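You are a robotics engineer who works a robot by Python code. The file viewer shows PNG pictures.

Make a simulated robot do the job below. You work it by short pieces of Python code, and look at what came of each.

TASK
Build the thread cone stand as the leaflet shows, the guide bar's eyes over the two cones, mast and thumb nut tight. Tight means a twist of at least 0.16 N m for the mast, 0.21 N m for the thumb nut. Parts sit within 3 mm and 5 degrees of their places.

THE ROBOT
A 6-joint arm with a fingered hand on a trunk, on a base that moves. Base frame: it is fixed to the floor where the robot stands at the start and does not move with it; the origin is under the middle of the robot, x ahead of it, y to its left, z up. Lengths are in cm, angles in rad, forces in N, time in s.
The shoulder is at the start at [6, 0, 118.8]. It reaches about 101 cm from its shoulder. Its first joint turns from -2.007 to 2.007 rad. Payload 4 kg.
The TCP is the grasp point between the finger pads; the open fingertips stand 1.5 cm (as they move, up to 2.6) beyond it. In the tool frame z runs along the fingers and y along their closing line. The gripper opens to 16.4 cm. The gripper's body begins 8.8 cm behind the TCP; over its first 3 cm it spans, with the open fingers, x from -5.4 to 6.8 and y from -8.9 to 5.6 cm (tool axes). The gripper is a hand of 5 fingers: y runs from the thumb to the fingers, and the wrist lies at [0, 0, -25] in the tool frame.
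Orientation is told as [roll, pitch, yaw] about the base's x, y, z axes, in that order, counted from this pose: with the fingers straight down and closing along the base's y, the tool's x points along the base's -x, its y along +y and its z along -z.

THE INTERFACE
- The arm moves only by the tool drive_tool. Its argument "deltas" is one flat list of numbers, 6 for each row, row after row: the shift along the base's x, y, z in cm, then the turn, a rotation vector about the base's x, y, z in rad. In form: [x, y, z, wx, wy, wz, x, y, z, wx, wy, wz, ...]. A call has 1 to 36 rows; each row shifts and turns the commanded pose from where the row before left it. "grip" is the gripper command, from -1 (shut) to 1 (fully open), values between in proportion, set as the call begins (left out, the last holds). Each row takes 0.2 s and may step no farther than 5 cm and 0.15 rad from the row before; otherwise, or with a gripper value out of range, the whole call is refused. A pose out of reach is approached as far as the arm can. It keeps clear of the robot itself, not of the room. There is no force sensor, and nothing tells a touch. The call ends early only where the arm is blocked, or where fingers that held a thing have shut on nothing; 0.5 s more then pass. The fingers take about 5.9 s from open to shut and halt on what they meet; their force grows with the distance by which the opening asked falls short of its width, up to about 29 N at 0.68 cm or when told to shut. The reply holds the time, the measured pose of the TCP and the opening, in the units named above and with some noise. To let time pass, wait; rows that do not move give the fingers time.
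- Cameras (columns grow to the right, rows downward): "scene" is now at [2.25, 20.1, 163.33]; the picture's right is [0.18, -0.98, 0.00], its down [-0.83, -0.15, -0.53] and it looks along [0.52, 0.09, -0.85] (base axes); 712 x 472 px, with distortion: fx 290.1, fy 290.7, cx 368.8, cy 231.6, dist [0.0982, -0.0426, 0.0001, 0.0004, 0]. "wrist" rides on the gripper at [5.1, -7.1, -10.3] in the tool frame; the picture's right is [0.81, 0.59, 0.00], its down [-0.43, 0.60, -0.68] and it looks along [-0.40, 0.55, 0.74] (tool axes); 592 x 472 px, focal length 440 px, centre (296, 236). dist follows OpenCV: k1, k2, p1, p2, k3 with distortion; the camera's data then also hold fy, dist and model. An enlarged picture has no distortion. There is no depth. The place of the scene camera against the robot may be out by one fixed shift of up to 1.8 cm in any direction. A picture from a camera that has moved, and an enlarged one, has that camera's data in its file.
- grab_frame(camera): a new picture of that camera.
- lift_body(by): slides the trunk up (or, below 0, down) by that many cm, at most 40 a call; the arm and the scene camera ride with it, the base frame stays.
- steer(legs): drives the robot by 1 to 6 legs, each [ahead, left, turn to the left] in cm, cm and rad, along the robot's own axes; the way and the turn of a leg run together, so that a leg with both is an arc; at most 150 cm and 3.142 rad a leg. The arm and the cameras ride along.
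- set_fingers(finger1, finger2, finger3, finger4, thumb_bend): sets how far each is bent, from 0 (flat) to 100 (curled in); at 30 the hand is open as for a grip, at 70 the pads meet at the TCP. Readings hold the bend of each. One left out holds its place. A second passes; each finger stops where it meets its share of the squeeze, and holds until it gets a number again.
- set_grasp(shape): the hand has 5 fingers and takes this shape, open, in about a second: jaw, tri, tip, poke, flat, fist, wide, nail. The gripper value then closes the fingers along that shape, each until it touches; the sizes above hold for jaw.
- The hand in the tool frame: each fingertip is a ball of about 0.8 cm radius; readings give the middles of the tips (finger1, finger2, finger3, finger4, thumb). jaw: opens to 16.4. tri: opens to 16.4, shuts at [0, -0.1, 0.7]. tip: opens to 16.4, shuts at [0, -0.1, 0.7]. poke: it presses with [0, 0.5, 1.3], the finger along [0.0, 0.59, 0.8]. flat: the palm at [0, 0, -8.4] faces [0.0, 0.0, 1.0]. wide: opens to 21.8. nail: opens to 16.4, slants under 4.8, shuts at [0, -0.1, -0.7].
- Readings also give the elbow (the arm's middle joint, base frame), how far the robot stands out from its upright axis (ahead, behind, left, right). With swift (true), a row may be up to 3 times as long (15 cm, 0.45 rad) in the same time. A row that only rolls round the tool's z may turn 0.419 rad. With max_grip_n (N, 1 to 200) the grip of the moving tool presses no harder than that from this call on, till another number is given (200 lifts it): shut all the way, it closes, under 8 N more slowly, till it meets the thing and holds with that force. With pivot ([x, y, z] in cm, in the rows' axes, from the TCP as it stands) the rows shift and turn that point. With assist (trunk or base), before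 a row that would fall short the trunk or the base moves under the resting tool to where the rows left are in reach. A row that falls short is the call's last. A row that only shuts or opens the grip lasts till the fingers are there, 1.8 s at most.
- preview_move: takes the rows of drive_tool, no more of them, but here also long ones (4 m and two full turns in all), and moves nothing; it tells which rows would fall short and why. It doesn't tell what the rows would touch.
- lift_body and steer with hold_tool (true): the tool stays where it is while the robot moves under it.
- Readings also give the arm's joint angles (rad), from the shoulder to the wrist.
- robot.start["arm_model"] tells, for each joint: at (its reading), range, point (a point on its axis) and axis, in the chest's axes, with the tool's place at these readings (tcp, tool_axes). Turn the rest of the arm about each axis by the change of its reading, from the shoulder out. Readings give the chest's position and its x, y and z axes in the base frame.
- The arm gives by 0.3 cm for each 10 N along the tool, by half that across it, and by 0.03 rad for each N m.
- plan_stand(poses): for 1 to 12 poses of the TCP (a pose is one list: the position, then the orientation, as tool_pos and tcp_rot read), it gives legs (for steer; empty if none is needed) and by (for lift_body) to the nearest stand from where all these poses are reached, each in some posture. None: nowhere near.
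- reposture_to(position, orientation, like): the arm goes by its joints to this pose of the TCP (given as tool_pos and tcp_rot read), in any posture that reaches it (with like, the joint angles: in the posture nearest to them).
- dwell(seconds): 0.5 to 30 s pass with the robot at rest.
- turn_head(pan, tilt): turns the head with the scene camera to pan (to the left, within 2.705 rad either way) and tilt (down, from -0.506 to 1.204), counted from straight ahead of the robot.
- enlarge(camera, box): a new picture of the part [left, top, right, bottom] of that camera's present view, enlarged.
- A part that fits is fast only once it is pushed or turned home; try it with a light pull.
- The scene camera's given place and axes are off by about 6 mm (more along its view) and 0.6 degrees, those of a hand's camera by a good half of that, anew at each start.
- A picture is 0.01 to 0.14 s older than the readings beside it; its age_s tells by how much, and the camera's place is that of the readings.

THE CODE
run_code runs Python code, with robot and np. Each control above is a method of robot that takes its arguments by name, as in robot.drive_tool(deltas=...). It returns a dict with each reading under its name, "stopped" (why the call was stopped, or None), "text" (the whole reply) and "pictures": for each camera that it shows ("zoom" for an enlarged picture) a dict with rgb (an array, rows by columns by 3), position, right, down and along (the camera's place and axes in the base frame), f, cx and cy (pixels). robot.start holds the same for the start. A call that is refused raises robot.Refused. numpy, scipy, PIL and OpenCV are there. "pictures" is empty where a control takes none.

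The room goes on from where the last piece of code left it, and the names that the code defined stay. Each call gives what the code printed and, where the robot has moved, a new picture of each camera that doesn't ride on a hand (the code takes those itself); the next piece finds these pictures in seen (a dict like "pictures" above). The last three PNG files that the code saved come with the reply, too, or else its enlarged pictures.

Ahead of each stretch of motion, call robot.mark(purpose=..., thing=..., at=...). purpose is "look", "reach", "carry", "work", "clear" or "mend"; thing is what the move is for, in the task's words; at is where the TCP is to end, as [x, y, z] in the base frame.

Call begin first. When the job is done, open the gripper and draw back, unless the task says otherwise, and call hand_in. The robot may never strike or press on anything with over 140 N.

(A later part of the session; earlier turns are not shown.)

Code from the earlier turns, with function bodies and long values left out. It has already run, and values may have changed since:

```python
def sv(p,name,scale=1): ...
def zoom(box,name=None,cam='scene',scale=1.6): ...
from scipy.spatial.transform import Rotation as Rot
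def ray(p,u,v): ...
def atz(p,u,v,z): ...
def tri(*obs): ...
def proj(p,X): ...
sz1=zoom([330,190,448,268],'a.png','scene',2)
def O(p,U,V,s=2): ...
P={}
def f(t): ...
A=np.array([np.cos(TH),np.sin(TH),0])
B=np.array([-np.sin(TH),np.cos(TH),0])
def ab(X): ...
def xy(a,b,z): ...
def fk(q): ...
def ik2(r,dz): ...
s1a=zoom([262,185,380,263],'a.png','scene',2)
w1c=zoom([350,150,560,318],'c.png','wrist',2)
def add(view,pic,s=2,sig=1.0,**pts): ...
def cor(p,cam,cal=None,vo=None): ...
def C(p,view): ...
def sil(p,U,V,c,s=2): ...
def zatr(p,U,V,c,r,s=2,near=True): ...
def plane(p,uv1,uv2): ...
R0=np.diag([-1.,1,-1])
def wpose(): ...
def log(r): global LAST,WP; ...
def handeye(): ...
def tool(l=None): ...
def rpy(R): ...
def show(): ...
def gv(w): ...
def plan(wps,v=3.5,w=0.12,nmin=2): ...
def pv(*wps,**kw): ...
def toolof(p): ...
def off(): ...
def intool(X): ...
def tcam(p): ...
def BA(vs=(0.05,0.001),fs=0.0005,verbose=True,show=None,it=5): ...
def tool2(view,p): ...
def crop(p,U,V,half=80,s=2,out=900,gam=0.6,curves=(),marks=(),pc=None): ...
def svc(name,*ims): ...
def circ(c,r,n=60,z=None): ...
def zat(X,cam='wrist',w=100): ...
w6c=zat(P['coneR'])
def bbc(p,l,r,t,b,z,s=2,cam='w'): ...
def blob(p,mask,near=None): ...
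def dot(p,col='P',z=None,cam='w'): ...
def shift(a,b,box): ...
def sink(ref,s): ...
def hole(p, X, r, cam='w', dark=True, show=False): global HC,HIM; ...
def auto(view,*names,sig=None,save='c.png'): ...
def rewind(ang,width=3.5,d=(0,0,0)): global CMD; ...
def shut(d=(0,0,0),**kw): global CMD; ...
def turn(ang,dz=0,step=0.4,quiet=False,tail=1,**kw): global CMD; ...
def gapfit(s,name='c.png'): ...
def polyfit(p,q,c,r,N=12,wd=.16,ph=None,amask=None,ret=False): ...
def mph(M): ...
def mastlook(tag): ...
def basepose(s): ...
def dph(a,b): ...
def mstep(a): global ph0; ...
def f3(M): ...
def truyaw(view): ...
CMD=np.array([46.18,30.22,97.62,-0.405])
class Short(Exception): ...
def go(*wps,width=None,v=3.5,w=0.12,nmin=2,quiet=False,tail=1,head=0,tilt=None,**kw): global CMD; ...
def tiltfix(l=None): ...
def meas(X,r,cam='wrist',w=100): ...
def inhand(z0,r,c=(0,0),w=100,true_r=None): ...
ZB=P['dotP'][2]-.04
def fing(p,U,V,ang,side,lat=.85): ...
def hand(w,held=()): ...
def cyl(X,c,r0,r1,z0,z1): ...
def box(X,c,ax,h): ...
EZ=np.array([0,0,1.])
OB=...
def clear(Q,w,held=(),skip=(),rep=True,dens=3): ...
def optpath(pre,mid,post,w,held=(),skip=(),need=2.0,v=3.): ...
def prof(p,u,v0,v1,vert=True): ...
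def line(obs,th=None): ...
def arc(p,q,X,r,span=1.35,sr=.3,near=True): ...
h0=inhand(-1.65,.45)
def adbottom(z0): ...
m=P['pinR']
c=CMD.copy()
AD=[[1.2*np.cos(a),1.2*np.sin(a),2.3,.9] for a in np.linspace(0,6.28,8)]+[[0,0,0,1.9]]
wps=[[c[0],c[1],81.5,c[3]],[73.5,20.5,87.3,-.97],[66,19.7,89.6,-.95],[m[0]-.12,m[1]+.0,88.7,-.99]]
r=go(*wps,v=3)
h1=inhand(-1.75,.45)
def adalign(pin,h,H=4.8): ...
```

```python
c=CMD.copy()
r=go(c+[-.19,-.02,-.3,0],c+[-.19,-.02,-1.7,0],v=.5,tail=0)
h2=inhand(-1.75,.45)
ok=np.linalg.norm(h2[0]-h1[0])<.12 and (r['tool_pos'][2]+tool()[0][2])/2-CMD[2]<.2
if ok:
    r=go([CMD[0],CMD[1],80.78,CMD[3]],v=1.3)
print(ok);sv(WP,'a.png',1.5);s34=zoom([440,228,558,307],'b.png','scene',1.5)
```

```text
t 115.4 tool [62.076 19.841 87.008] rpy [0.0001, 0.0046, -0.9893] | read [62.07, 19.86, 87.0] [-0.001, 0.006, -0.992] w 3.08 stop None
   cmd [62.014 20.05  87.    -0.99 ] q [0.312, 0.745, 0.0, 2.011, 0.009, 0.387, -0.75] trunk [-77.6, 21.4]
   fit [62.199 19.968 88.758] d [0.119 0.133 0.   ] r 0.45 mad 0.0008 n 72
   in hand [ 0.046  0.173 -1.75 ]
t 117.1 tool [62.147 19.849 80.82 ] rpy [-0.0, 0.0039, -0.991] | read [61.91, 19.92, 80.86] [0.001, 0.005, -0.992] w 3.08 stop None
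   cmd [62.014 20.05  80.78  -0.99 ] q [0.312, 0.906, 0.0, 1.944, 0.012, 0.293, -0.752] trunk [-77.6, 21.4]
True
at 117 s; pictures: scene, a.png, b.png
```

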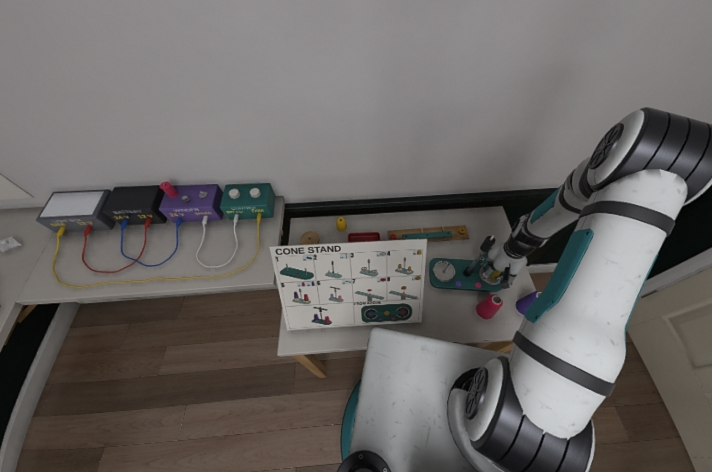

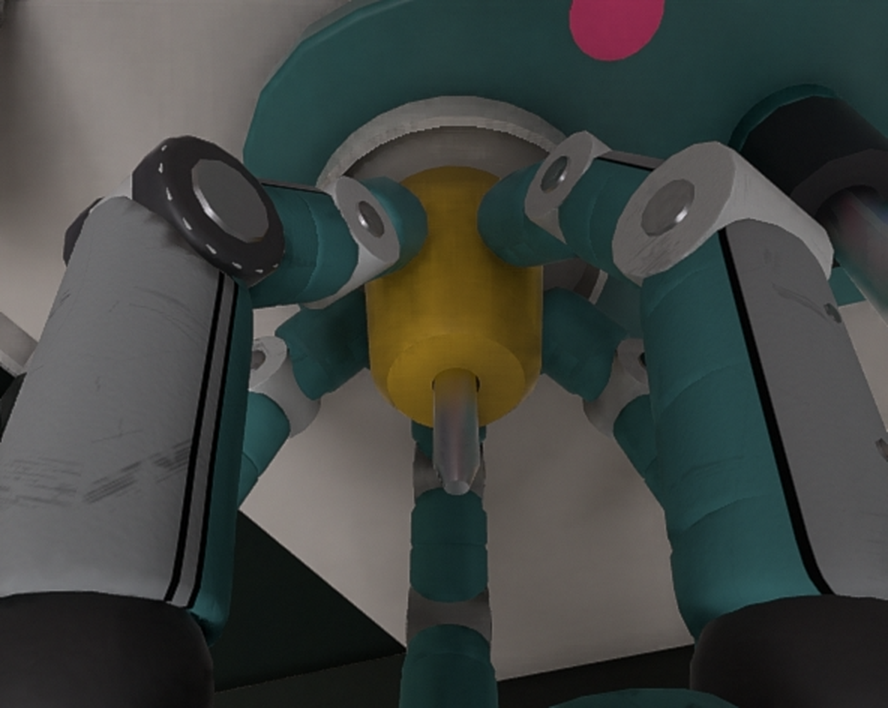

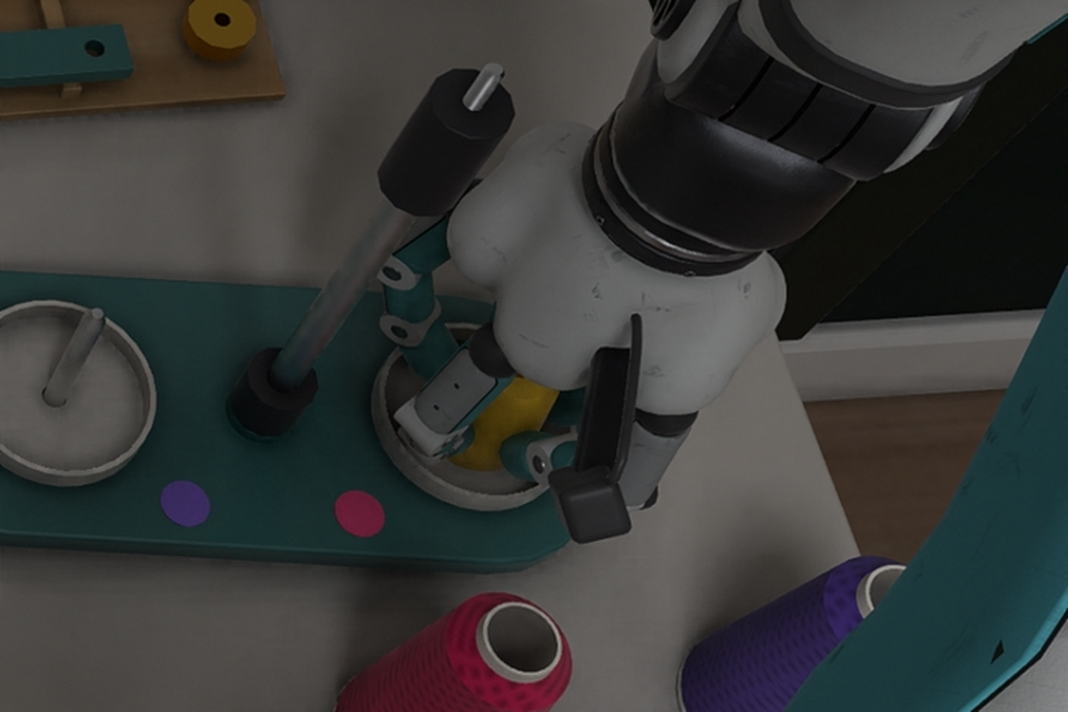

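```python
q=C(w1c,'w1');X,e=tri((q,578/2,580/2),(C(s1a,'s1'),1041/2,594/2));print(ab(X),e)
for uv in[(578,580),(893,375),(305,380),(622,133),(480,510),(750,473)]: print(ab(atz(q,uv[0]/2,uv[1]/2,X[2])))
d=P['ad2']
```

```text
[84.271 41.848 78.374] [0.016, 0.016]
[84.289 41.859 78.374]
[74.911 41.972 78.374]
[84.29  30.907 78.374]
[74.796 30.831 78.374]
[84.33  37.79  78.374]
[79.091 42.07  78.374]
at 117 s; pictures: none, as the robot has not moved
```

```python
OB['bin']=lambda X:box(X,xy(79.6,36.4,77.2),[A,B,EZ],[5,5.8,1.25])
OB['adR']=lambda X:cyl(X,P['pinR'],2.1,1.6,77.7,82.55)
for y in(-.363,-.2,0,.08,.25): print(y,end=' ');clear(np.array([[d[0],d[1],85,y],[d[0],d[1],79.15,y]]),4.7)
c=CMD.copy();Y3=-.1
wps=[[c[0],c[1],84.5,c[3]],[65.5,19.5,88,-.92],[*xy(80,1,89),-.7],[*xy(85,25,88.5),-.3],[d[0]-.3,d[1]-1,85.3,Y3],[d[0],d[1],83.8,Y3]]
o=clear(plan(wps,3.5)[1],5.2)
if min(v.min() for k,v in o.items() if k!='adR')>1.2:
    robot.mark(purpose='reach',thing='cone adapter',at=[d[0],d[1],79.2])
    r=go(*wps,width=5.2,v=3.5,head=1)
    sv(WP,'a.png',1.5)
    Xd,z,uv,i1=meas(P['ad2'],.45);print('in tool',intool(Xd),Xd-tool()[0]);svc('c.png',i1)
```

```text
-0.363 clear: {'ad2': (0.43, 1.0), 'wall': (1.22, 0.0), 'rail': (-0.09, 1.0), 'bin': (1.01, 1.0)} rows 1
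-0.2 clear: {'ad2': (0.43, 1.0), 'wall': (1.47, 0.0), 'rail': (0.07, 1.0), 'bin': (1.45, 1.0)} rows 1
0 clear: {'ad2': (0.43, 1.0), 'wall': (1.99, 0.0), 'rail': (0.46, 1.0), 'bin': (1.87, 1.0)} rows 1
0.08 clear: {'ad2': (0.43, 1.0), 'wall': (2.25, 0.0), 'rail': (0.67, 1.0), 'bin': (1.58, 1.0)} rows 1
0.25 clear: {'ad2': (0.43, 1.0), 'wall': (1.76, 0.0), 'rail': (0.28, 1.0), 'bin': (1.02, 1.0)} rows 1
clear: {'rod': (0.42, 7.3), 'head': (-0.28, 7.3), 'foot': (2.48, 0.0), 'pinR': (1.28, 3.3), 'coneR': (3.01, 0.0), 'ad2': (2.08, 23.0), 'wall': (1.54, 23.0), 'rail': (2.53, 23.0), 'adR': (0.36, 0.0)} rows 23
at 117 s; pictures: none, as the robot has not moved
```

```python
Y3=.05
wps=[[c[0],c[1],85.3,c[3]],[66,19.3,88.3,-.92],[*xy(81,-5,89),-.65],[*xy(85,22,88.5),-.25],[*xy(87.8,41,86),Y3-.02],[d[0],d[1],83.8,Y3]]
o=clear(plan(wps,3.5)[1],5.2)
if min(v.min() for k,v in o.items() if k!='adR')>1.2:
    robot.mark(purpose='reach',thing='cone adapter',at=[d[0],d[1],79.2])
    r=go(*wps,width=5.2,v=3.5,head=1)
    sv(WP,'a.png',1.5)
    Xd,z,uv,i1=meas(P['ad2'],.45);print('in tool',intool(Xd),Xd-tool()[0]);svc('c.png',i1)
```

```text
clear: {'rod': (2.52, 0.0), 'head': (2.12, 2.0), 'foot': (2.48, 0.0), 'pinR': (1.44, 3.3), 'coneR': (3.01, 0.0), 'ad2': (2.08, 24.0), 'wall': (2.0, 24.0), 'rail': (2.75, 24.0), 'adR': (0.36, 0.0)} rows 24
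t 123.7 tool [64.784 75.877 83.751] rpy [-0.0014, -0.0041, 0.0522] | read [64.54, 75.87, 83.65] [0.0, -0.001, 0.054] w 5.23 stop None
   cmd [64.701 75.646 83.8    0.05 ] q [-0.644, 1.246, 0.0, 1.035, -0.003, 0.857, -0.826] trunk [-77.6, 21.4]
   fit [64.749 75.768 80.796] d [0.048 0.122 0.   ] r 0.453 mad 0.0008 n 72
in tool [ 0.052 -0.103  2.955] [-0.034 -0.109 -2.955]
at 124 s; pictures: scene, a.png, c.png
```

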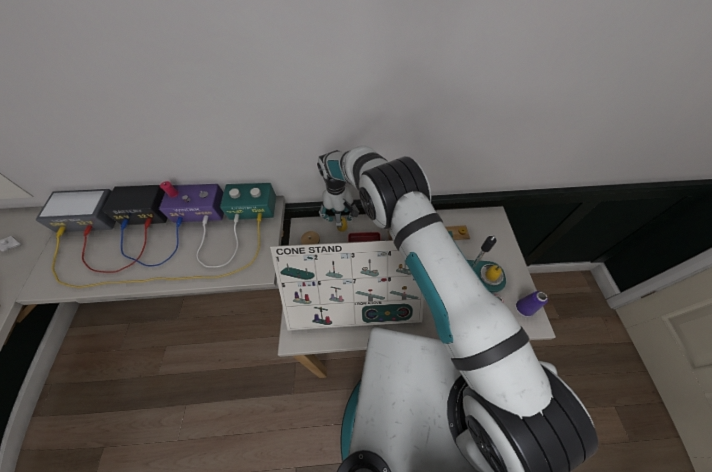

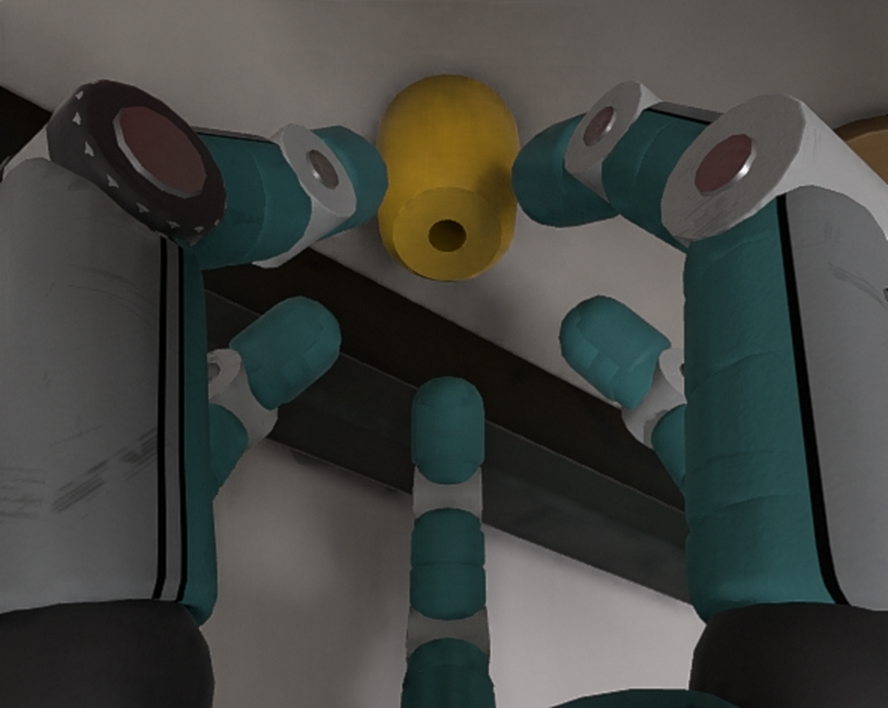

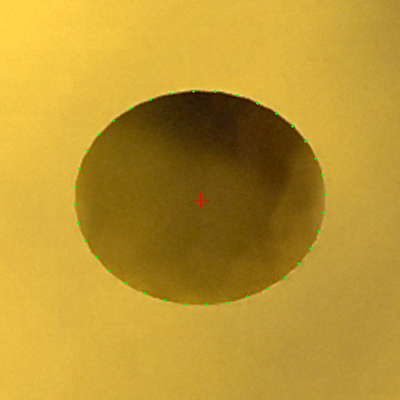

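```python
c=CMD.copy()
r=go([c[0]-.04,c[1]-.06,79.22,c[3]],width=4.6,v=1.2,tail=0)
r=shut(max_grip_n=10)
h0=inhand(-1.72,.45);del OB['ad2']
m=P['pinL'];c=CMD.copy();o_=Rot.from_euler('z',-.363).as_matrix()@R0@h0[0]
wps=[[c[0],c[1],81.5,c[3]],[*xy(87,38,86.5),0],[*xy(82,17,89.3),-.25],[*xy(73,10,89.6),-.45],[m[0]-o_[0]-.05,m[1]-o_[1]+.1,88.7,-.363]]
o=clear(plan(wps,3.2)[1],3.1,AD)
if 2.8<r['grip_width']<3.8 and min(v.min() for k,v in o.items() if k not in('pinL','rail'))>1.2:
    robot.mark(purpose='carry',thing='cone adapter',at=[m[0],m[1],80.8])
    r=go(*wps,v=3.2)
    h1=inhand(-1.72,.45);sv(WP,'b.png',2);adalign('pinL',h1)
```

```text
t 126.0 tool [64.795 75.56  79.296] rpy [-0.0002, -0.0034, 0.0524] | read [64.71, 75.64, 79.23] [0.0, -0.003, 0.054] w 4.47 stop None
   cmd [64.661 75.586 79.22   0.05 ] q [-0.642, 1.346, 0.0, 0.967, -0.003, 0.826, -0.829] trunk [-77.6, 21.4]
t 127.5 tool [64.788 75.543 79.268] rpy [-0.0008, -0.0027, 0.0524] | read [64.7, 75.62, 79.2] [0.0, -0.001, 0.054] w 3.04 stop None
   cmd [64.661 75.586 79.22   0.05 ] q [-0.642, 1.346, 0.0, 0.967, -0.003, 0.826, -0.829] trunk [-77.6, 21.4]
   tips [[2.3, -0.76, 0.68], [1.41, 1.98, 0.71], [-1.47, 1.92, 0.66], [-2.08, -0.76, 0.55], [0.02, -2.35, 0.67]] [0.036 0.006 0.654]
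   fit [64.588 75.469 80.988] d [-0.195 -0.075  0.   ] r 0.446 mad 0.0015 n 72
   in hand [ 0.199 -0.065 -1.72 ]
clear: {'rod': (2.09, 16.0), 'head': (1.66, 16.0), 'pinL': (0.7, 17.7), 'wall': (2.7, 0.0), 'rail': (1.16, 0.0), 'bin': (1.89, 0.0)} rows 18
t 132.0 tool [58.27  35.099 88.736] rpy [-0.0003, 0.0044, -0.3672] | read [58.23, 35.1, 88.76] [-0.003, 0.005, -0.367] w 3.0 stop None
   cmd [58.322 35.183 88.7   -0.363] q [-0.038, 0.651, 0.0, 2.14, 0.007, 0.354, -1.023] trunk [-77.6, 21.4]
   fit [58.069 35.127 90.456] d [-0.208  0.031  0.   ] r 0.444 mad 0.0008 n 72
   in hand [ 0.206 -0.047 -1.72 ]
pin seen [58.087 35.035 77.721] top [58.068 35.127 90.456] bottom [58.13  35.193 85.656] shift(bottom) [-0.043 -0.158] shift(top) [ 0.019 -0.092]
   fit [57.324 23.424 77.453] d [ 0.015 -0.012  0.   ] r 0.902 mad 0.0014 n 72
scene shift [ 0.076 -0.061 -0.796]
at 132 s; pictures: scene, b.png, a.png
```

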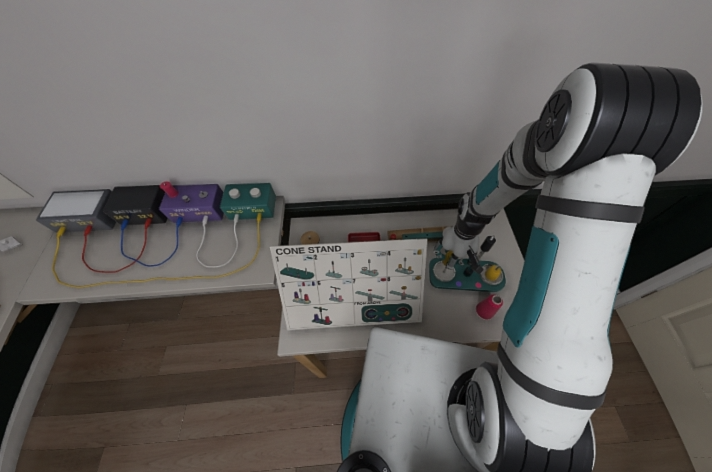

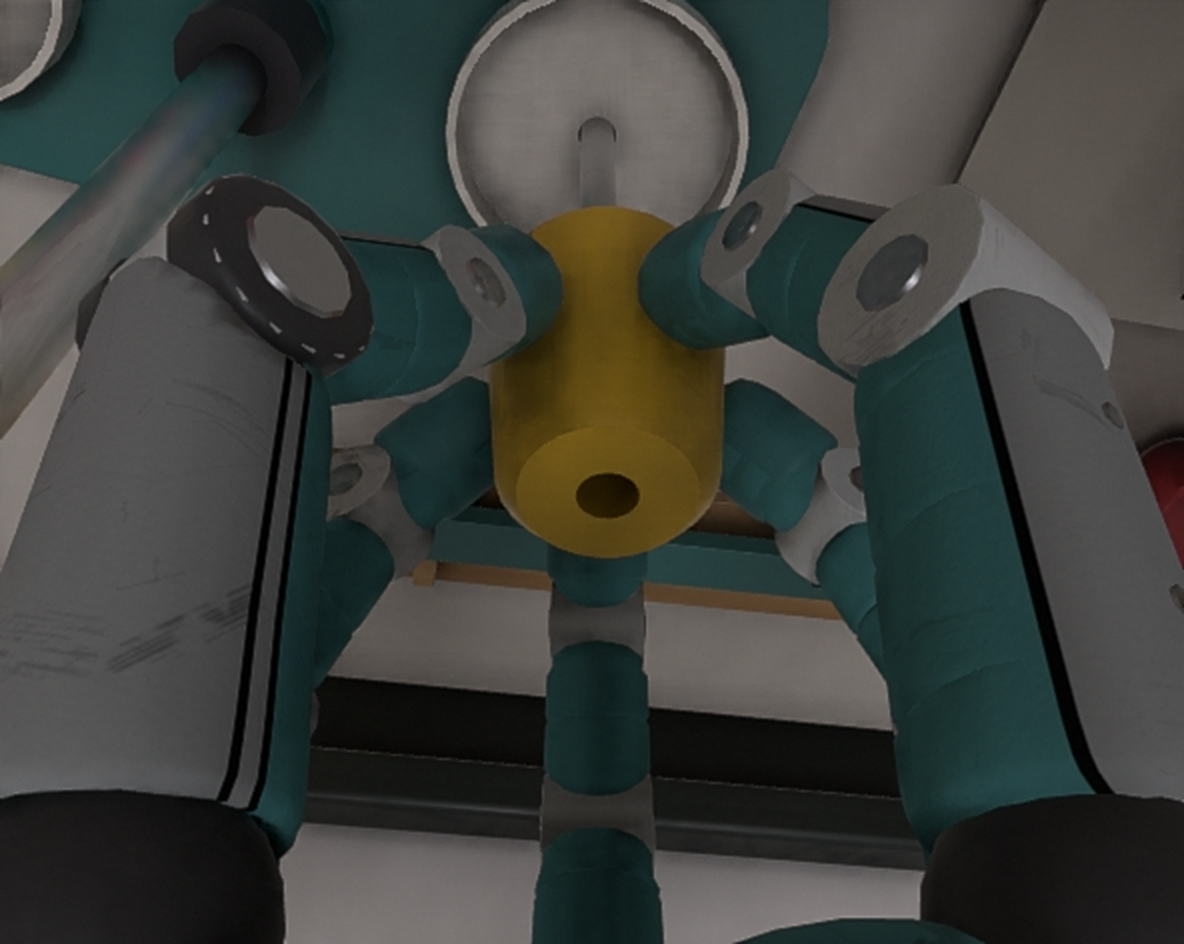

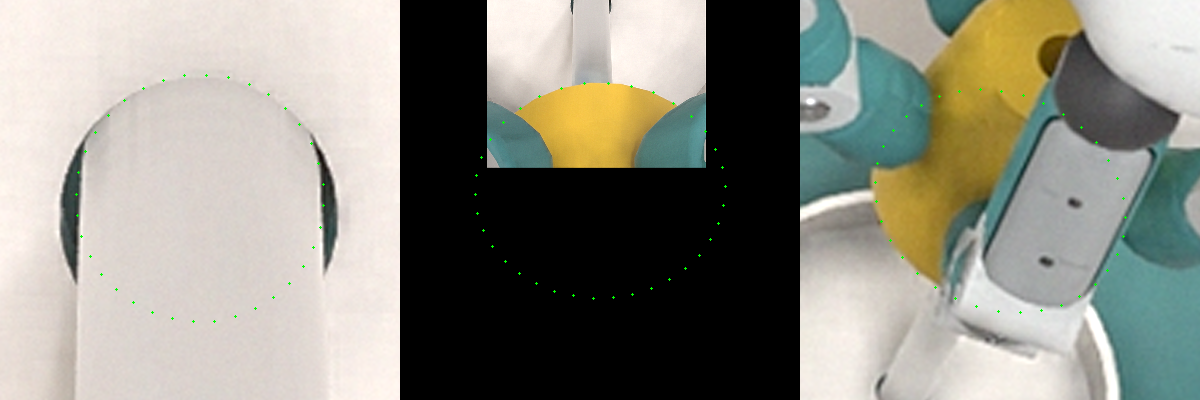

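```python
c=CMD.copy()
r=go(c+[.03,-.08,-.3,0],c+[.03,-.08,-1.8,0],v=.5,tail=0)
h2=inhand(-1.72,.45)
ok=np.linalg.norm(h2[0]-h1[0])<.12 and (r['tool_pos'][2]+tool()[0][2])/2-CMD[2]<.2
if ok:
    r=go([CMD[0],CMD[1],80.86,CMD[3]],v=1.3)
print(ok);sv(WP,'a.png',1.5);s34=zoom([425,240,555,327],'b.png','scene',1.5)
p=C(sz1,'s0');m=P['coneR']
for uv in [(649,755),(847,755),(670,665),(848,670),(693,575),(849,585),(727,555),(823,555)]: print('cone',sil(p,*uv,m))
p=C(w6c,'w6');print('shoulder',zatr(p,125,125,m,1.98,s=1),'tube base',zatr(p,215,170,m,1.27,s=1))
p=C(M12[3],'w12');print([sil(p,*uv,m) for uv in[(878,80),(930,140),(985,182),(1060,15),(1100,65),(1127,105)]])
```

```text
t 133.4 tool [58.365 35.03  86.946] rpy [-0.0005, 0.0059, -0.3674] | read [58.31, 35.08, 86.94] [-0.002, 0.007, -0.367] w 3.0 stop None
   cmd [58.352 35.103 86.9   -0.363] q [-0.035, 0.703, 0.0, 2.122, 0.007, 0.321, -1.025] trunk [-77.6, 21.4]
   fit [58.167 35.059 88.666] d [-0.209  0.032  0.   ] r 0.444 mad 0.0009 n 72
   in hand [ 0.207 -0.046 -1.72 ]
t 135.1 tool [58.303 35.005 80.825] rpy [0.0008, 0.0021, -0.3666] | read [58.35, 34.94, 81.02] [0.002, 0.004, -0.367] w 3.0 stop None
   cmd [58.352 35.103 80.86  -0.363] q [-0.033, 0.869, 0.0, 2.056, 0.014, 0.216, -1.033] trunk [-77.6, 21.4]
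True
cone [ 2.778 75.463]
cone [ 2.746 77.142]
cone [ 2.423 80.734]
cone [ 2.349 81.817]
cone [ 2.048 85.567]
cone [ 1.983 86.145]
cone [ 1.23  86.702]
cone [ 1.201 87.35 ]
shoulder 86.016 tube base 86.574
[array([ 2.569, 75.028]), array([ 2.306, 81.035]), array([ 1.778, 84.877]), array([ 2.445, 81.07 ]), array([ 2.104, 84.445]), array([ 1.806, 86.596])]
at 135 s; pictures: scene, a.png, b.png
```

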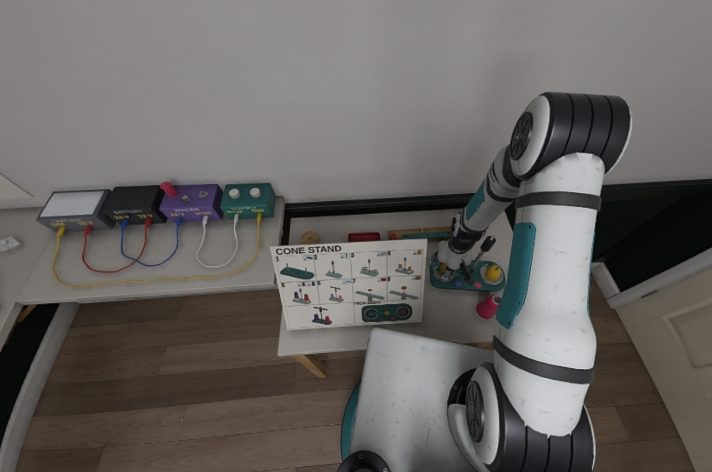

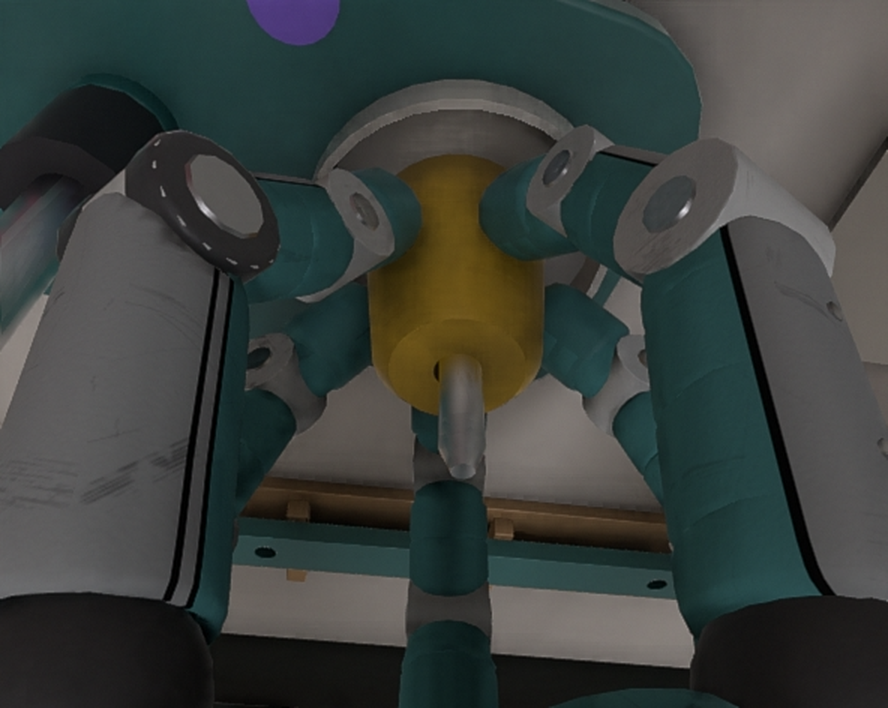

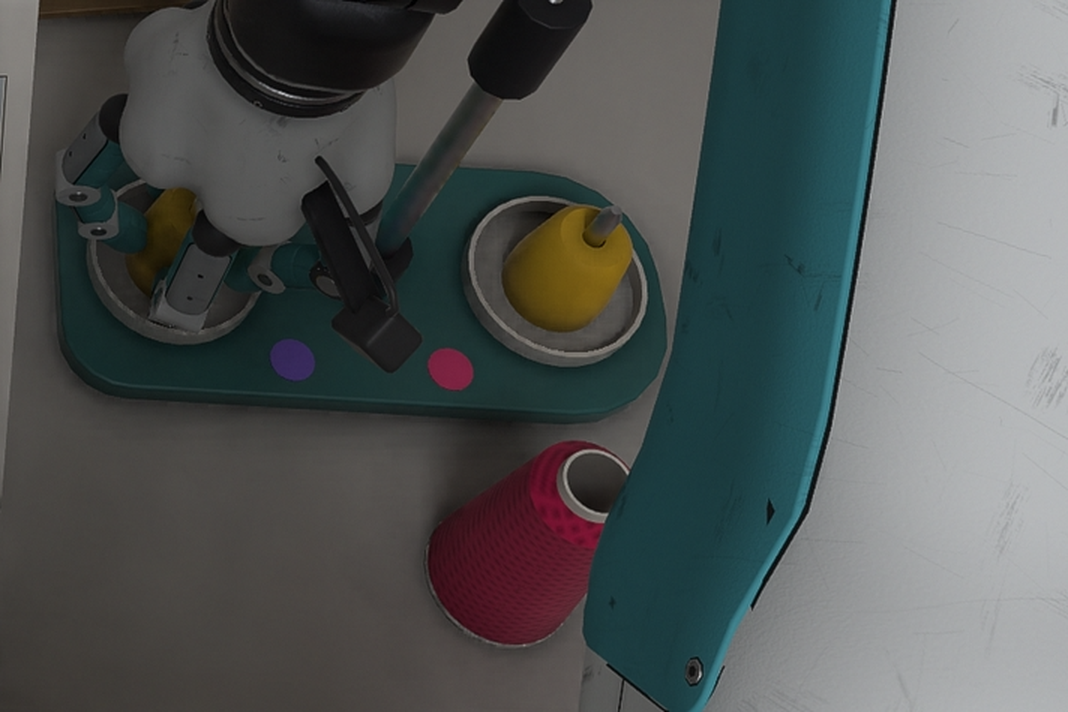

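```python
OB['adL']=lambda X:cyl(X,P['pinL'],2.1,1.6,77.7,82.55)
d=P['coneR'];c=CMD.copy();Y4=.265
wps=[[c[0],c[1],85.3,c[3]],[54.7,34.8,89,-.2],[50,29,91.3,.05],[d[0],d[1]+1,90.8,Y4-.02],[d[0],d[1],90,Y4]]
o=clear(plan(wps,3)[1],5.8)
if min(v.min() for k,v in o.items() if k!='adL')>1.2:
    robot.mark(purpose='reach',thing='red cone',at=[d[0],d[1],84.1])
    r=go(*wps,width=5.8,v=3,head=1)
    sv(WP,'a.png',1.5)
    Xd,z,uv,i1=meas(P['coneR'],1.11,w=130);print('in tool',intool(Xd),Xd-tool()[0]);svc('c.png',i1)
    s35=zoom([410,228,528,307],'b.png','scene',1.5)
```

```text
clear: {'rod': (1.81, 6.3), 'head': (1.19, 6.3), 'foot': (2.53, 0.0), 'pinL': (2.04, 3.7), 'coneR': (2.02, 12.0), 'leaf': (1.21, 5.0), 'adL': (0.79, 0.0)} rows 12
at 135 s; pictures: none, as the robot has not moved
```

```python
wps=[[c[0],c[1],85.3,c[3]],[54,34,88.7,-.22],[48.8,29.5,91,.05],[d[0]-.3,d[1]+1.3,90.8,Y4-.02],[d[0],d[1],90,Y4]]
o=clear(plan(wps,3)[1],5.8)
if min(v.min() for k,v in o.items() if k!='adL')>1.2:
    robot.mark(purpose='reach',thing='red cone',at=[d[0],d[1],84.1])
    r=go(*wps,width=5.8,v=3,head=1)
    sv(WP,'a.png',1.5)
    Xd,z,uv,i1=meas(P['coneR'],1.11,w=130);print('in tool',intool(Xd),Xd-tool()[0]);svc('c.png',i1)
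    s35=zoom([410,228,528,307],'b.png','scene',1.5)
```

```text
clear: {'rod': (1.39, 4.7), 'head': (1.37, 5.0), 'foot': (2.53, 0.0), 'pinL': (1.62, 3.7), 'coneR': (2.02, 12.0), 'leaf': (1.69, 5.0), 'adL': (0.79, 0.0)} rows 12
t 139.1 tool [49.979 20.305 90.16 ] rpy [0.0063, -0.001, 0.2687] | read [49.93, 20.24, 90.11] [0.003, -0.001, 0.268] w 5.91 stop None
   cmd [49.946 20.133 90.     0.265] q [0.365, 0.513, 0.0, 2.4, 0.021, 0.23, -2.073] trunk [-77.6, 21.4]
   fit [49.918 20.344 86.965] d [-0.028  0.211  0.   ] r 1.116 mad 0.0013 n 72
in tool [0.052 0.034 3.195] [-0.061  0.039 -3.195]
at 139 s; pictures: scene, a.png, c.png, b.png
```

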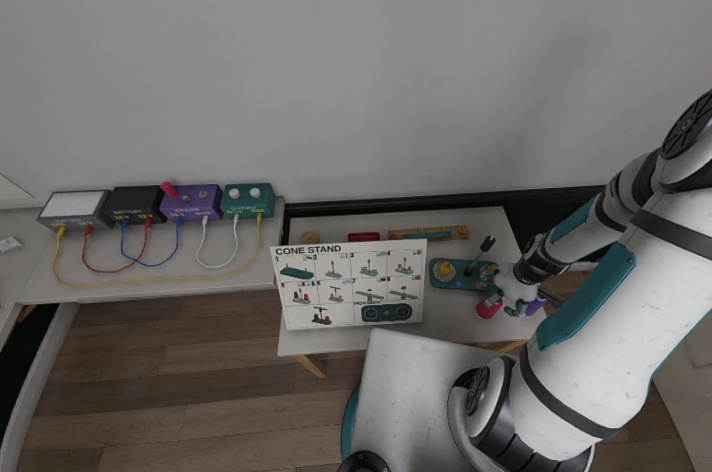

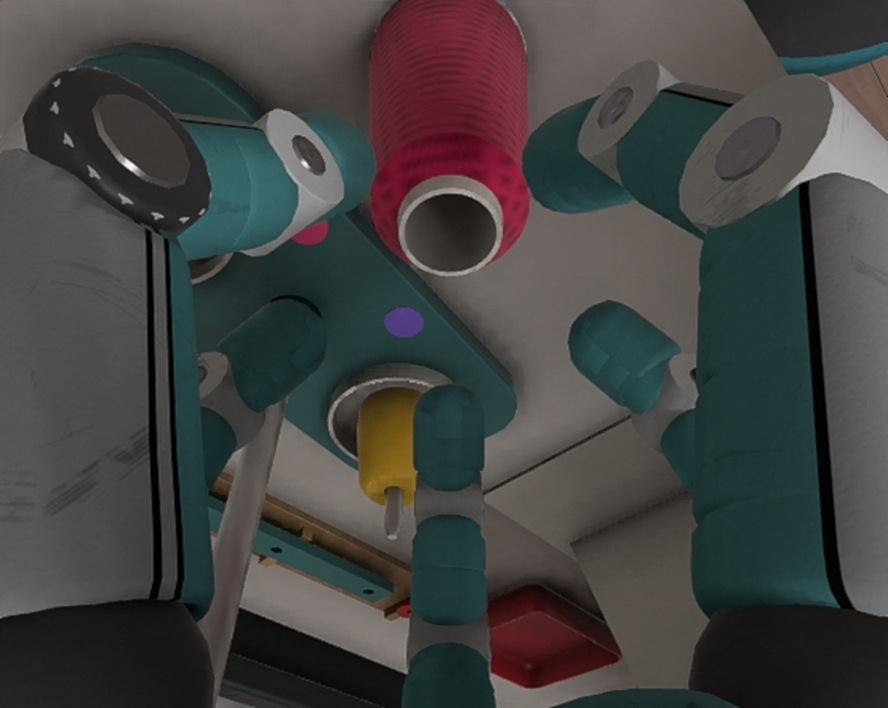

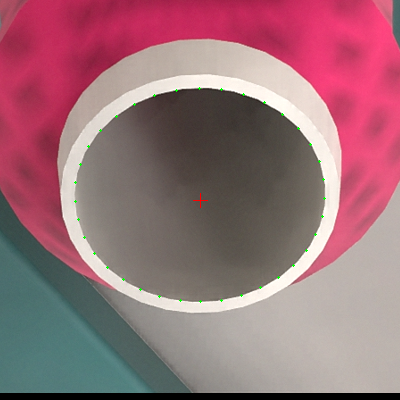

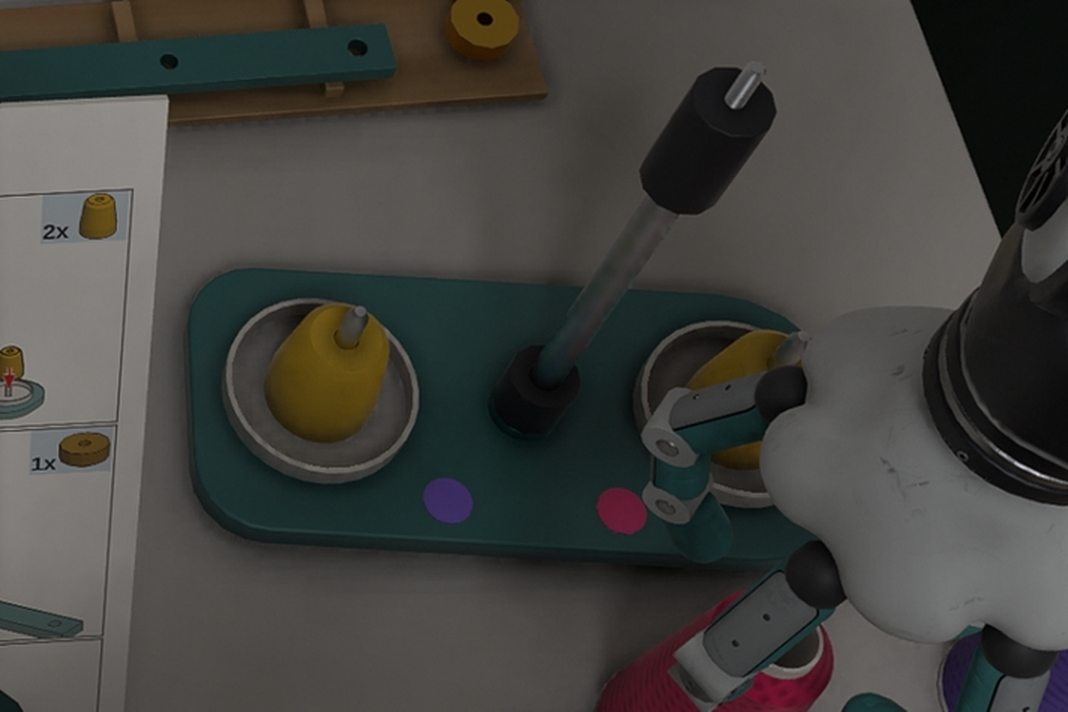

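```python
c=CMD.copy()
r=go([c[0]-.04,c[1]+.02,84.0,c[3]],width=5.3,v=1.5,tail=0)
r=shut(max_grip_n=12)
h0=inhand(-2.85,1.11,w=170);del OB['coneR']
CONE=[[2*np.cos(a),2*np.sin(a),7.3,.85] for a in np.linspace(0,6.28,12)]+[[0,0,7.3,.85],[0,0,5,2.6],[0,0,2,2.4],[0,0,-1,2.1]]
m=P['pinR'];c=CMD.copy();o_=Rot.from_euler('z',Y4).as_matrix()@R0@h0[0]
wps=[[c[0],c[1],87,c[3]],[52.5,19,93,.33],[58,18.8,95.2,.42],[m[0]-o_[0],m[1]-o_[1],94,Y4]]
o=clear(plan(wps,2.6)[1],4,CONE)
if 3.3<r['grip_width']<4.7 and min(v.min() for k,v in o.items() if k not in('pinR',))>1.2:
    robot.mark(purpose='carry',thing='red cone',at=[m[0],m[1],85.9])
    r=go(*wps,v=2.6)
    h1=inhand(-2.85,1.11,w=170);sv(WP,'a.png',2);s36=zoom([440,218,558,297],'b.png','scene',2)
```

```text
t 140.8 tool [49.928 20.188 83.837] rpy [0.0052, -0.0019, 0.2654] | read [49.81, 20.12, 83.94] [0.002, -0.001, 0.266] w 5.31 stop None
   cmd [49.906 20.153 84.     0.265] q [0.365, 0.714, 0.0, 2.339, 0.04, 0.091, -2.093] trunk [-77.6, 21.4]
t 142.3 tool [49.908 20.187 83.847] rpy [0.005, -0.0022, 0.2658] | read [49.79, 20.13, 83.95] [0.002, -0.001, 0.266] w 3.98 stop None
   cmd [49.906 20.153 84.     0.265] q [0.365, 0.714, 0.0, 2.339, 0.04, 0.091, -2.091] trunk [-77.6, 21.4]
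   tips [[2.48, -0.8, 0.62], [1.71, 2.29, 0.6], [-1.73, 2.37, 0.56], [-2.59, -0.89, 0.6], [0.0, -2.53, 0.63]] [-0.026  0.088  0.602]
   fit [49.974 20.584 86.696] d [0.068 0.412 0.   ] r 1.131 mad 0.0042 n 72
   in hand [-0.173  0.377 -2.85 ]
clear: {'rod': (1.21, 7.7), 'head': (0.51, 7.7), 'pinR': (0.95, 10.0), 'adR': (3.3, 10.0)} rows 10
at 142 s; pictures: scene, 433_zoom.png
```

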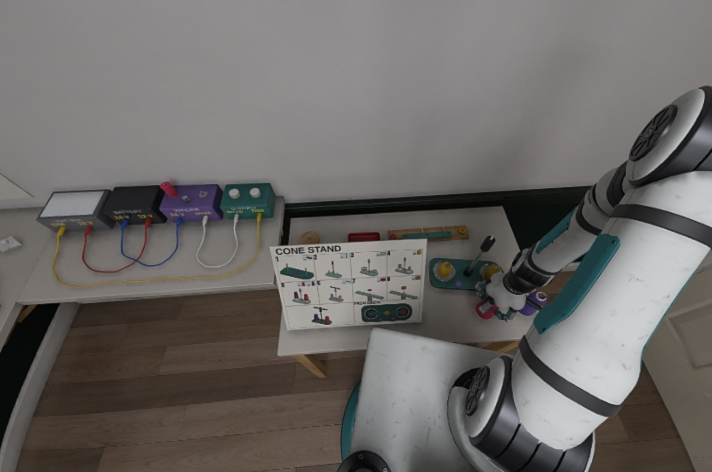

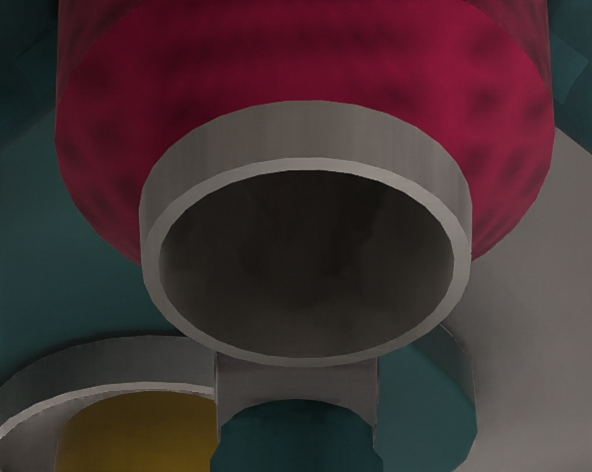

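```python
h0=inhand(-3.0,1.115,c=(0,.2),w=170);o_=Rot.from_euler('z',Y4).as_matrix()@R0@np.array([-.03,.1,0])
wps=[[c[0],c[1],86.5,c[3]],[53.5,17.8,92.5,.2],[59.5,17.3,95,.17],[m[0]-o_[0],m[1]-o_[1],94,Y4]]
o=clear(plan(wps,2.6)[1],4,CONE)
if min(v.min() for k,v in o.items() if k not in('pinR',))>1.2:
    robot.mark(purpose='carry',thing='red cone',at=[m[0],m[1],85.8])
    r=go(*wps,v=2.6)
    h1=inhand(-3.0,1.115,c=(0,.2),w=170);sv(WP,'a.png',2);s36=zoom([440,218,558,297],'b.png','scene',2)
```

```text
fit [49.911 20.412 86.847] d [0.058 0.048 0.   ] r 1.108 mad 0.0039 n 72
   in hand [-0.069  0.231 -3.   ]
clear: {'rod': (2.88, 11.0), 'head': (2.18, 11.0), 'pinR': (0.95, 11.0), 'adR': (3.3, 11.0)} rows 11
t 145.1 tool [62.328 19.779 94.018] rpy [0.0047, 0.001, 0.2669] | read [62.3, 19.86, 94.05] [0.005, 0.004, 0.264] w 3.93 stop None
   cmd [62.322 19.965 94.     0.265] q [0.314, 0.574, 0.0, 2.049, 0.003, 0.52, -2.002] trunk [-77.6, 21.4]
   fit [62.326 20.005 97.019] d [0.045 0.045 0.   ] r 1.107 mad 0.0039 n 72
   in hand [-0.055  0.232 -3.   ]
at 145 s; pictures: scene, a.png, b.png
```

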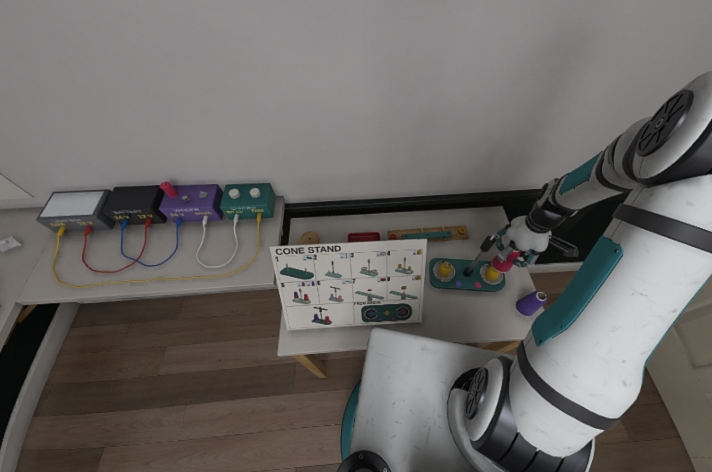

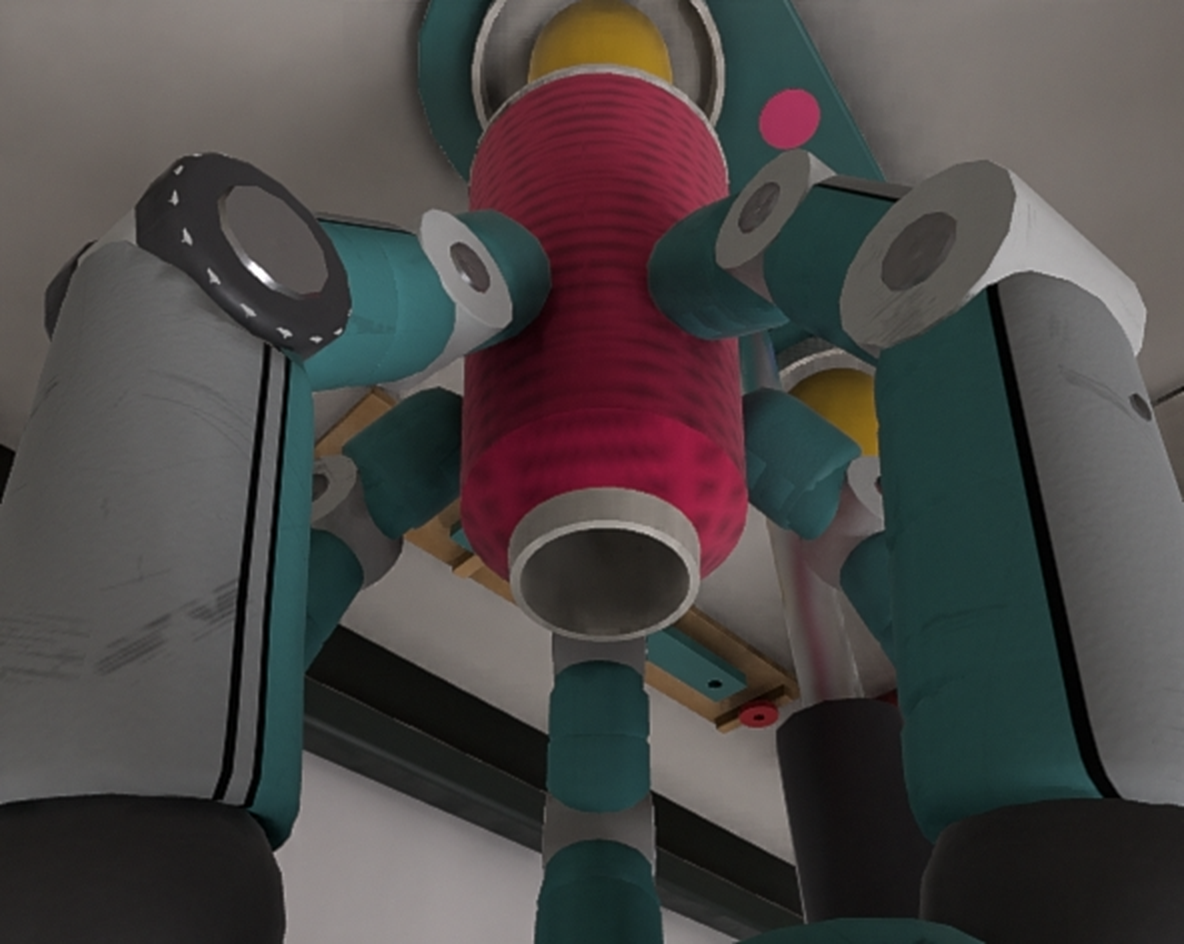

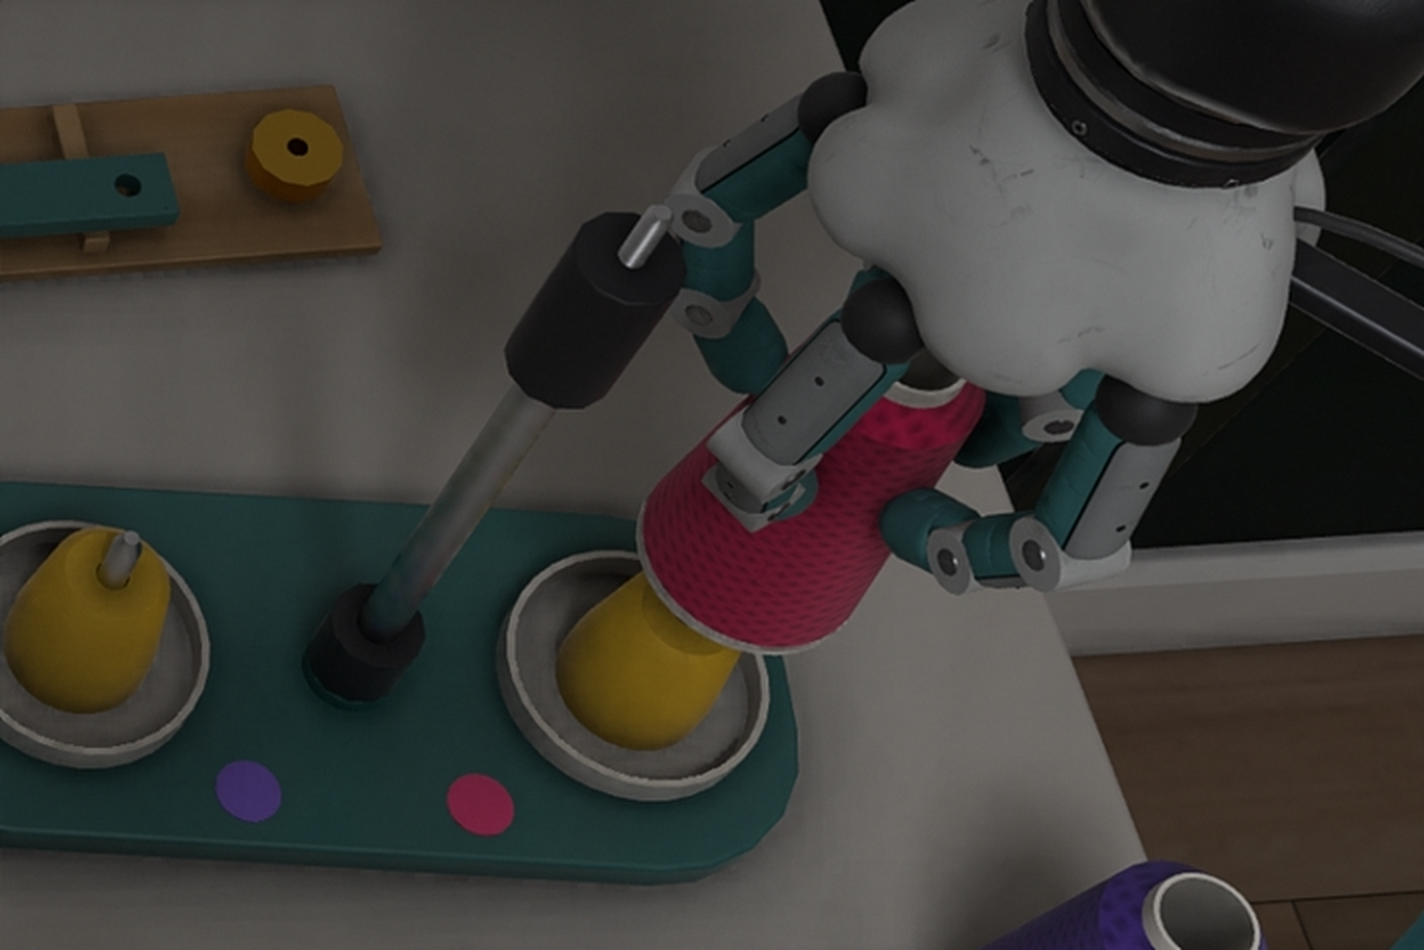

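```python
def conealign(pin,h,dn):
    Xq,_,_,_=meas(P[dn],.9);e=Xq-P[dn]
    t,R=tool();top=t+R@h[0];X=t+R@(h[0]+[0,0,11]);z=zat(X,w=200);bot,im=arc(z,cor(z,'w'),X,2.8,span=1.2,sr=.3)
    s1_=(P[pin]+e-bot)[:2];print('top',top,'bottom',bot,'shift(bottom)',s1_,'shift(top)',(P[pin]+e-top)[:2])
    zs=zat(X,'scene');bs,i3=arc(zs,cor(zs,'s'),X,2.8,span=1.3,sr=.3);Xq,_,_,_=meas(P[dn],.9,'scene');s2_=(P[pin]+(Xq-P[dn])-bs)[:2];print('scene shift',s2_)
    svc('c.png',im,i3);return (s1_+s2_)/2,np.linalg.norm(s1_-s2_)
sh,dis=conealign('pinR',h1,'dotR');print(sh,dis)
if dis<.2:
    c=CMD.copy();r=go(c+[sh[0]*.8,sh[1]*.8,-1.5,0],[c[0]+sh[0]*.8,c[1]+sh[1]*.8,85.65,c[3]],v=1.2)
    h2=inhand(-3.0,1.115,c=(0,.2),w=170);sv(WP,'a.png',1.5);s37=zoom([440,228,558,307],'b.png','scene',1.5)
```

```text
fit [57.373 23.487 77.453] d [0.064 0.051 0.   ] r 0.9 mad 0.0032 n 72
top [62.326 20.005 97.019] bottom [62.34  20.022 86.02 ] shift(bottom) [0.048 0.098] shift(top) [0.062 0.116]
   fit [57.307 23.424 77.453] d [-0.002 -0.013  0.   ] r 0.905 mad 0.0019 n 72
scene shift [-0.206  0.329]
[-0.079  0.214] 0.34305203694239983
at 145 s; pictures: c.png
```

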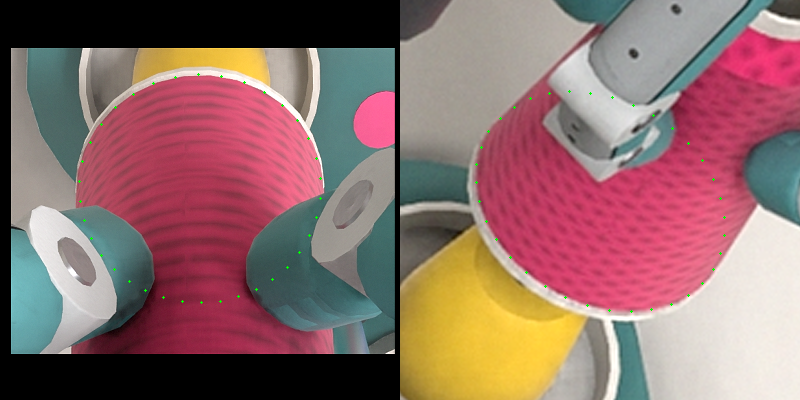

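```python
def conealign(pin,h,dn):
    Xq,_,_,_=meas(P[dn],.9);e=Xq-P[dn]
    t,R=tool();top=t+R@h[0];X=t+R@(h[0]*[.5,.5,1]+[0,0,10.7]);z=zat(X,w=200);bot,im=arc(z,cor(z,'w'),X,2.78,span=1.2,sr=.3)
    s1_=(P[pin]+e-bot)[:2];print('top',top,'bottom',bot,'shift(bottom)',s1_,'shift(top)',(P[pin]+e-top)[:2])
    zs=zat(X,'scene');bs,i3=arc(zs,cor(zs,'s'),X,2.78,span=1.3,sr=.3);Xq,_,_,_=meas(P[dn],.9,'scene');s2_=(P[pin]+(Xq-P[dn])-bs)[:2];print('scene shift',s2_)
    svc('c.png',im,i3);return (s1_+s2_)/2,np.linalg.norm(s1_-s2_)
print(conealign('pinR',h1,'dotR'))
c=CMD.copy();r=go(c+[.04,.17,-1.5,0],[c[0]+.04,c[1]+.17,85.62,c[3]],v=1.2)
h2=inhand(-3.0,1.115,c=(0,.2),w=170);sv(WP,'a.png',1.5);s37=zoom([440,228,558,307],'b.png','scene',1.5)
```

```text
fit [57.373 23.487 77.453] d [0.064 0.051 0.   ] r 0.9 mad 0.0032 n 72
top [62.326 20.005 97.019] bottom [62.307 19.909 86.319] shift(bottom) [0.081 0.211] shift(top) [0.062 0.116]
   fit [57.307 23.424 77.453] d [-0.003 -0.013  0.   ] r 0.905 mad 0.0021 n 72
scene shift [0.001 0.23 ]
(array([0.041, 0.22 ]), np.float64(0.08248167228925117))
t 147.3 tool [62.491 20.076 85.682] rpy [0.0059, 0.0019, 0.2662] | read [62.36, 19.99, 85.65] [0.005, 0.003, 0.264] w 3.9 stop None
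   cmd [62.362 20.135 85.62   0.265] q [0.309, 0.785, 0.0, 1.986, 0.009, 0.372, -2.004] trunk [-77.6, 21.4]
   fit [62.528 20.298 88.683] d [0.079 0.044 0.   ] r 1.108 mad 0.0035 n 72
   in hand [-0.088  0.222 -3.   ]
at 147 s; pictures: scene, c.png, a.png, b.png
```

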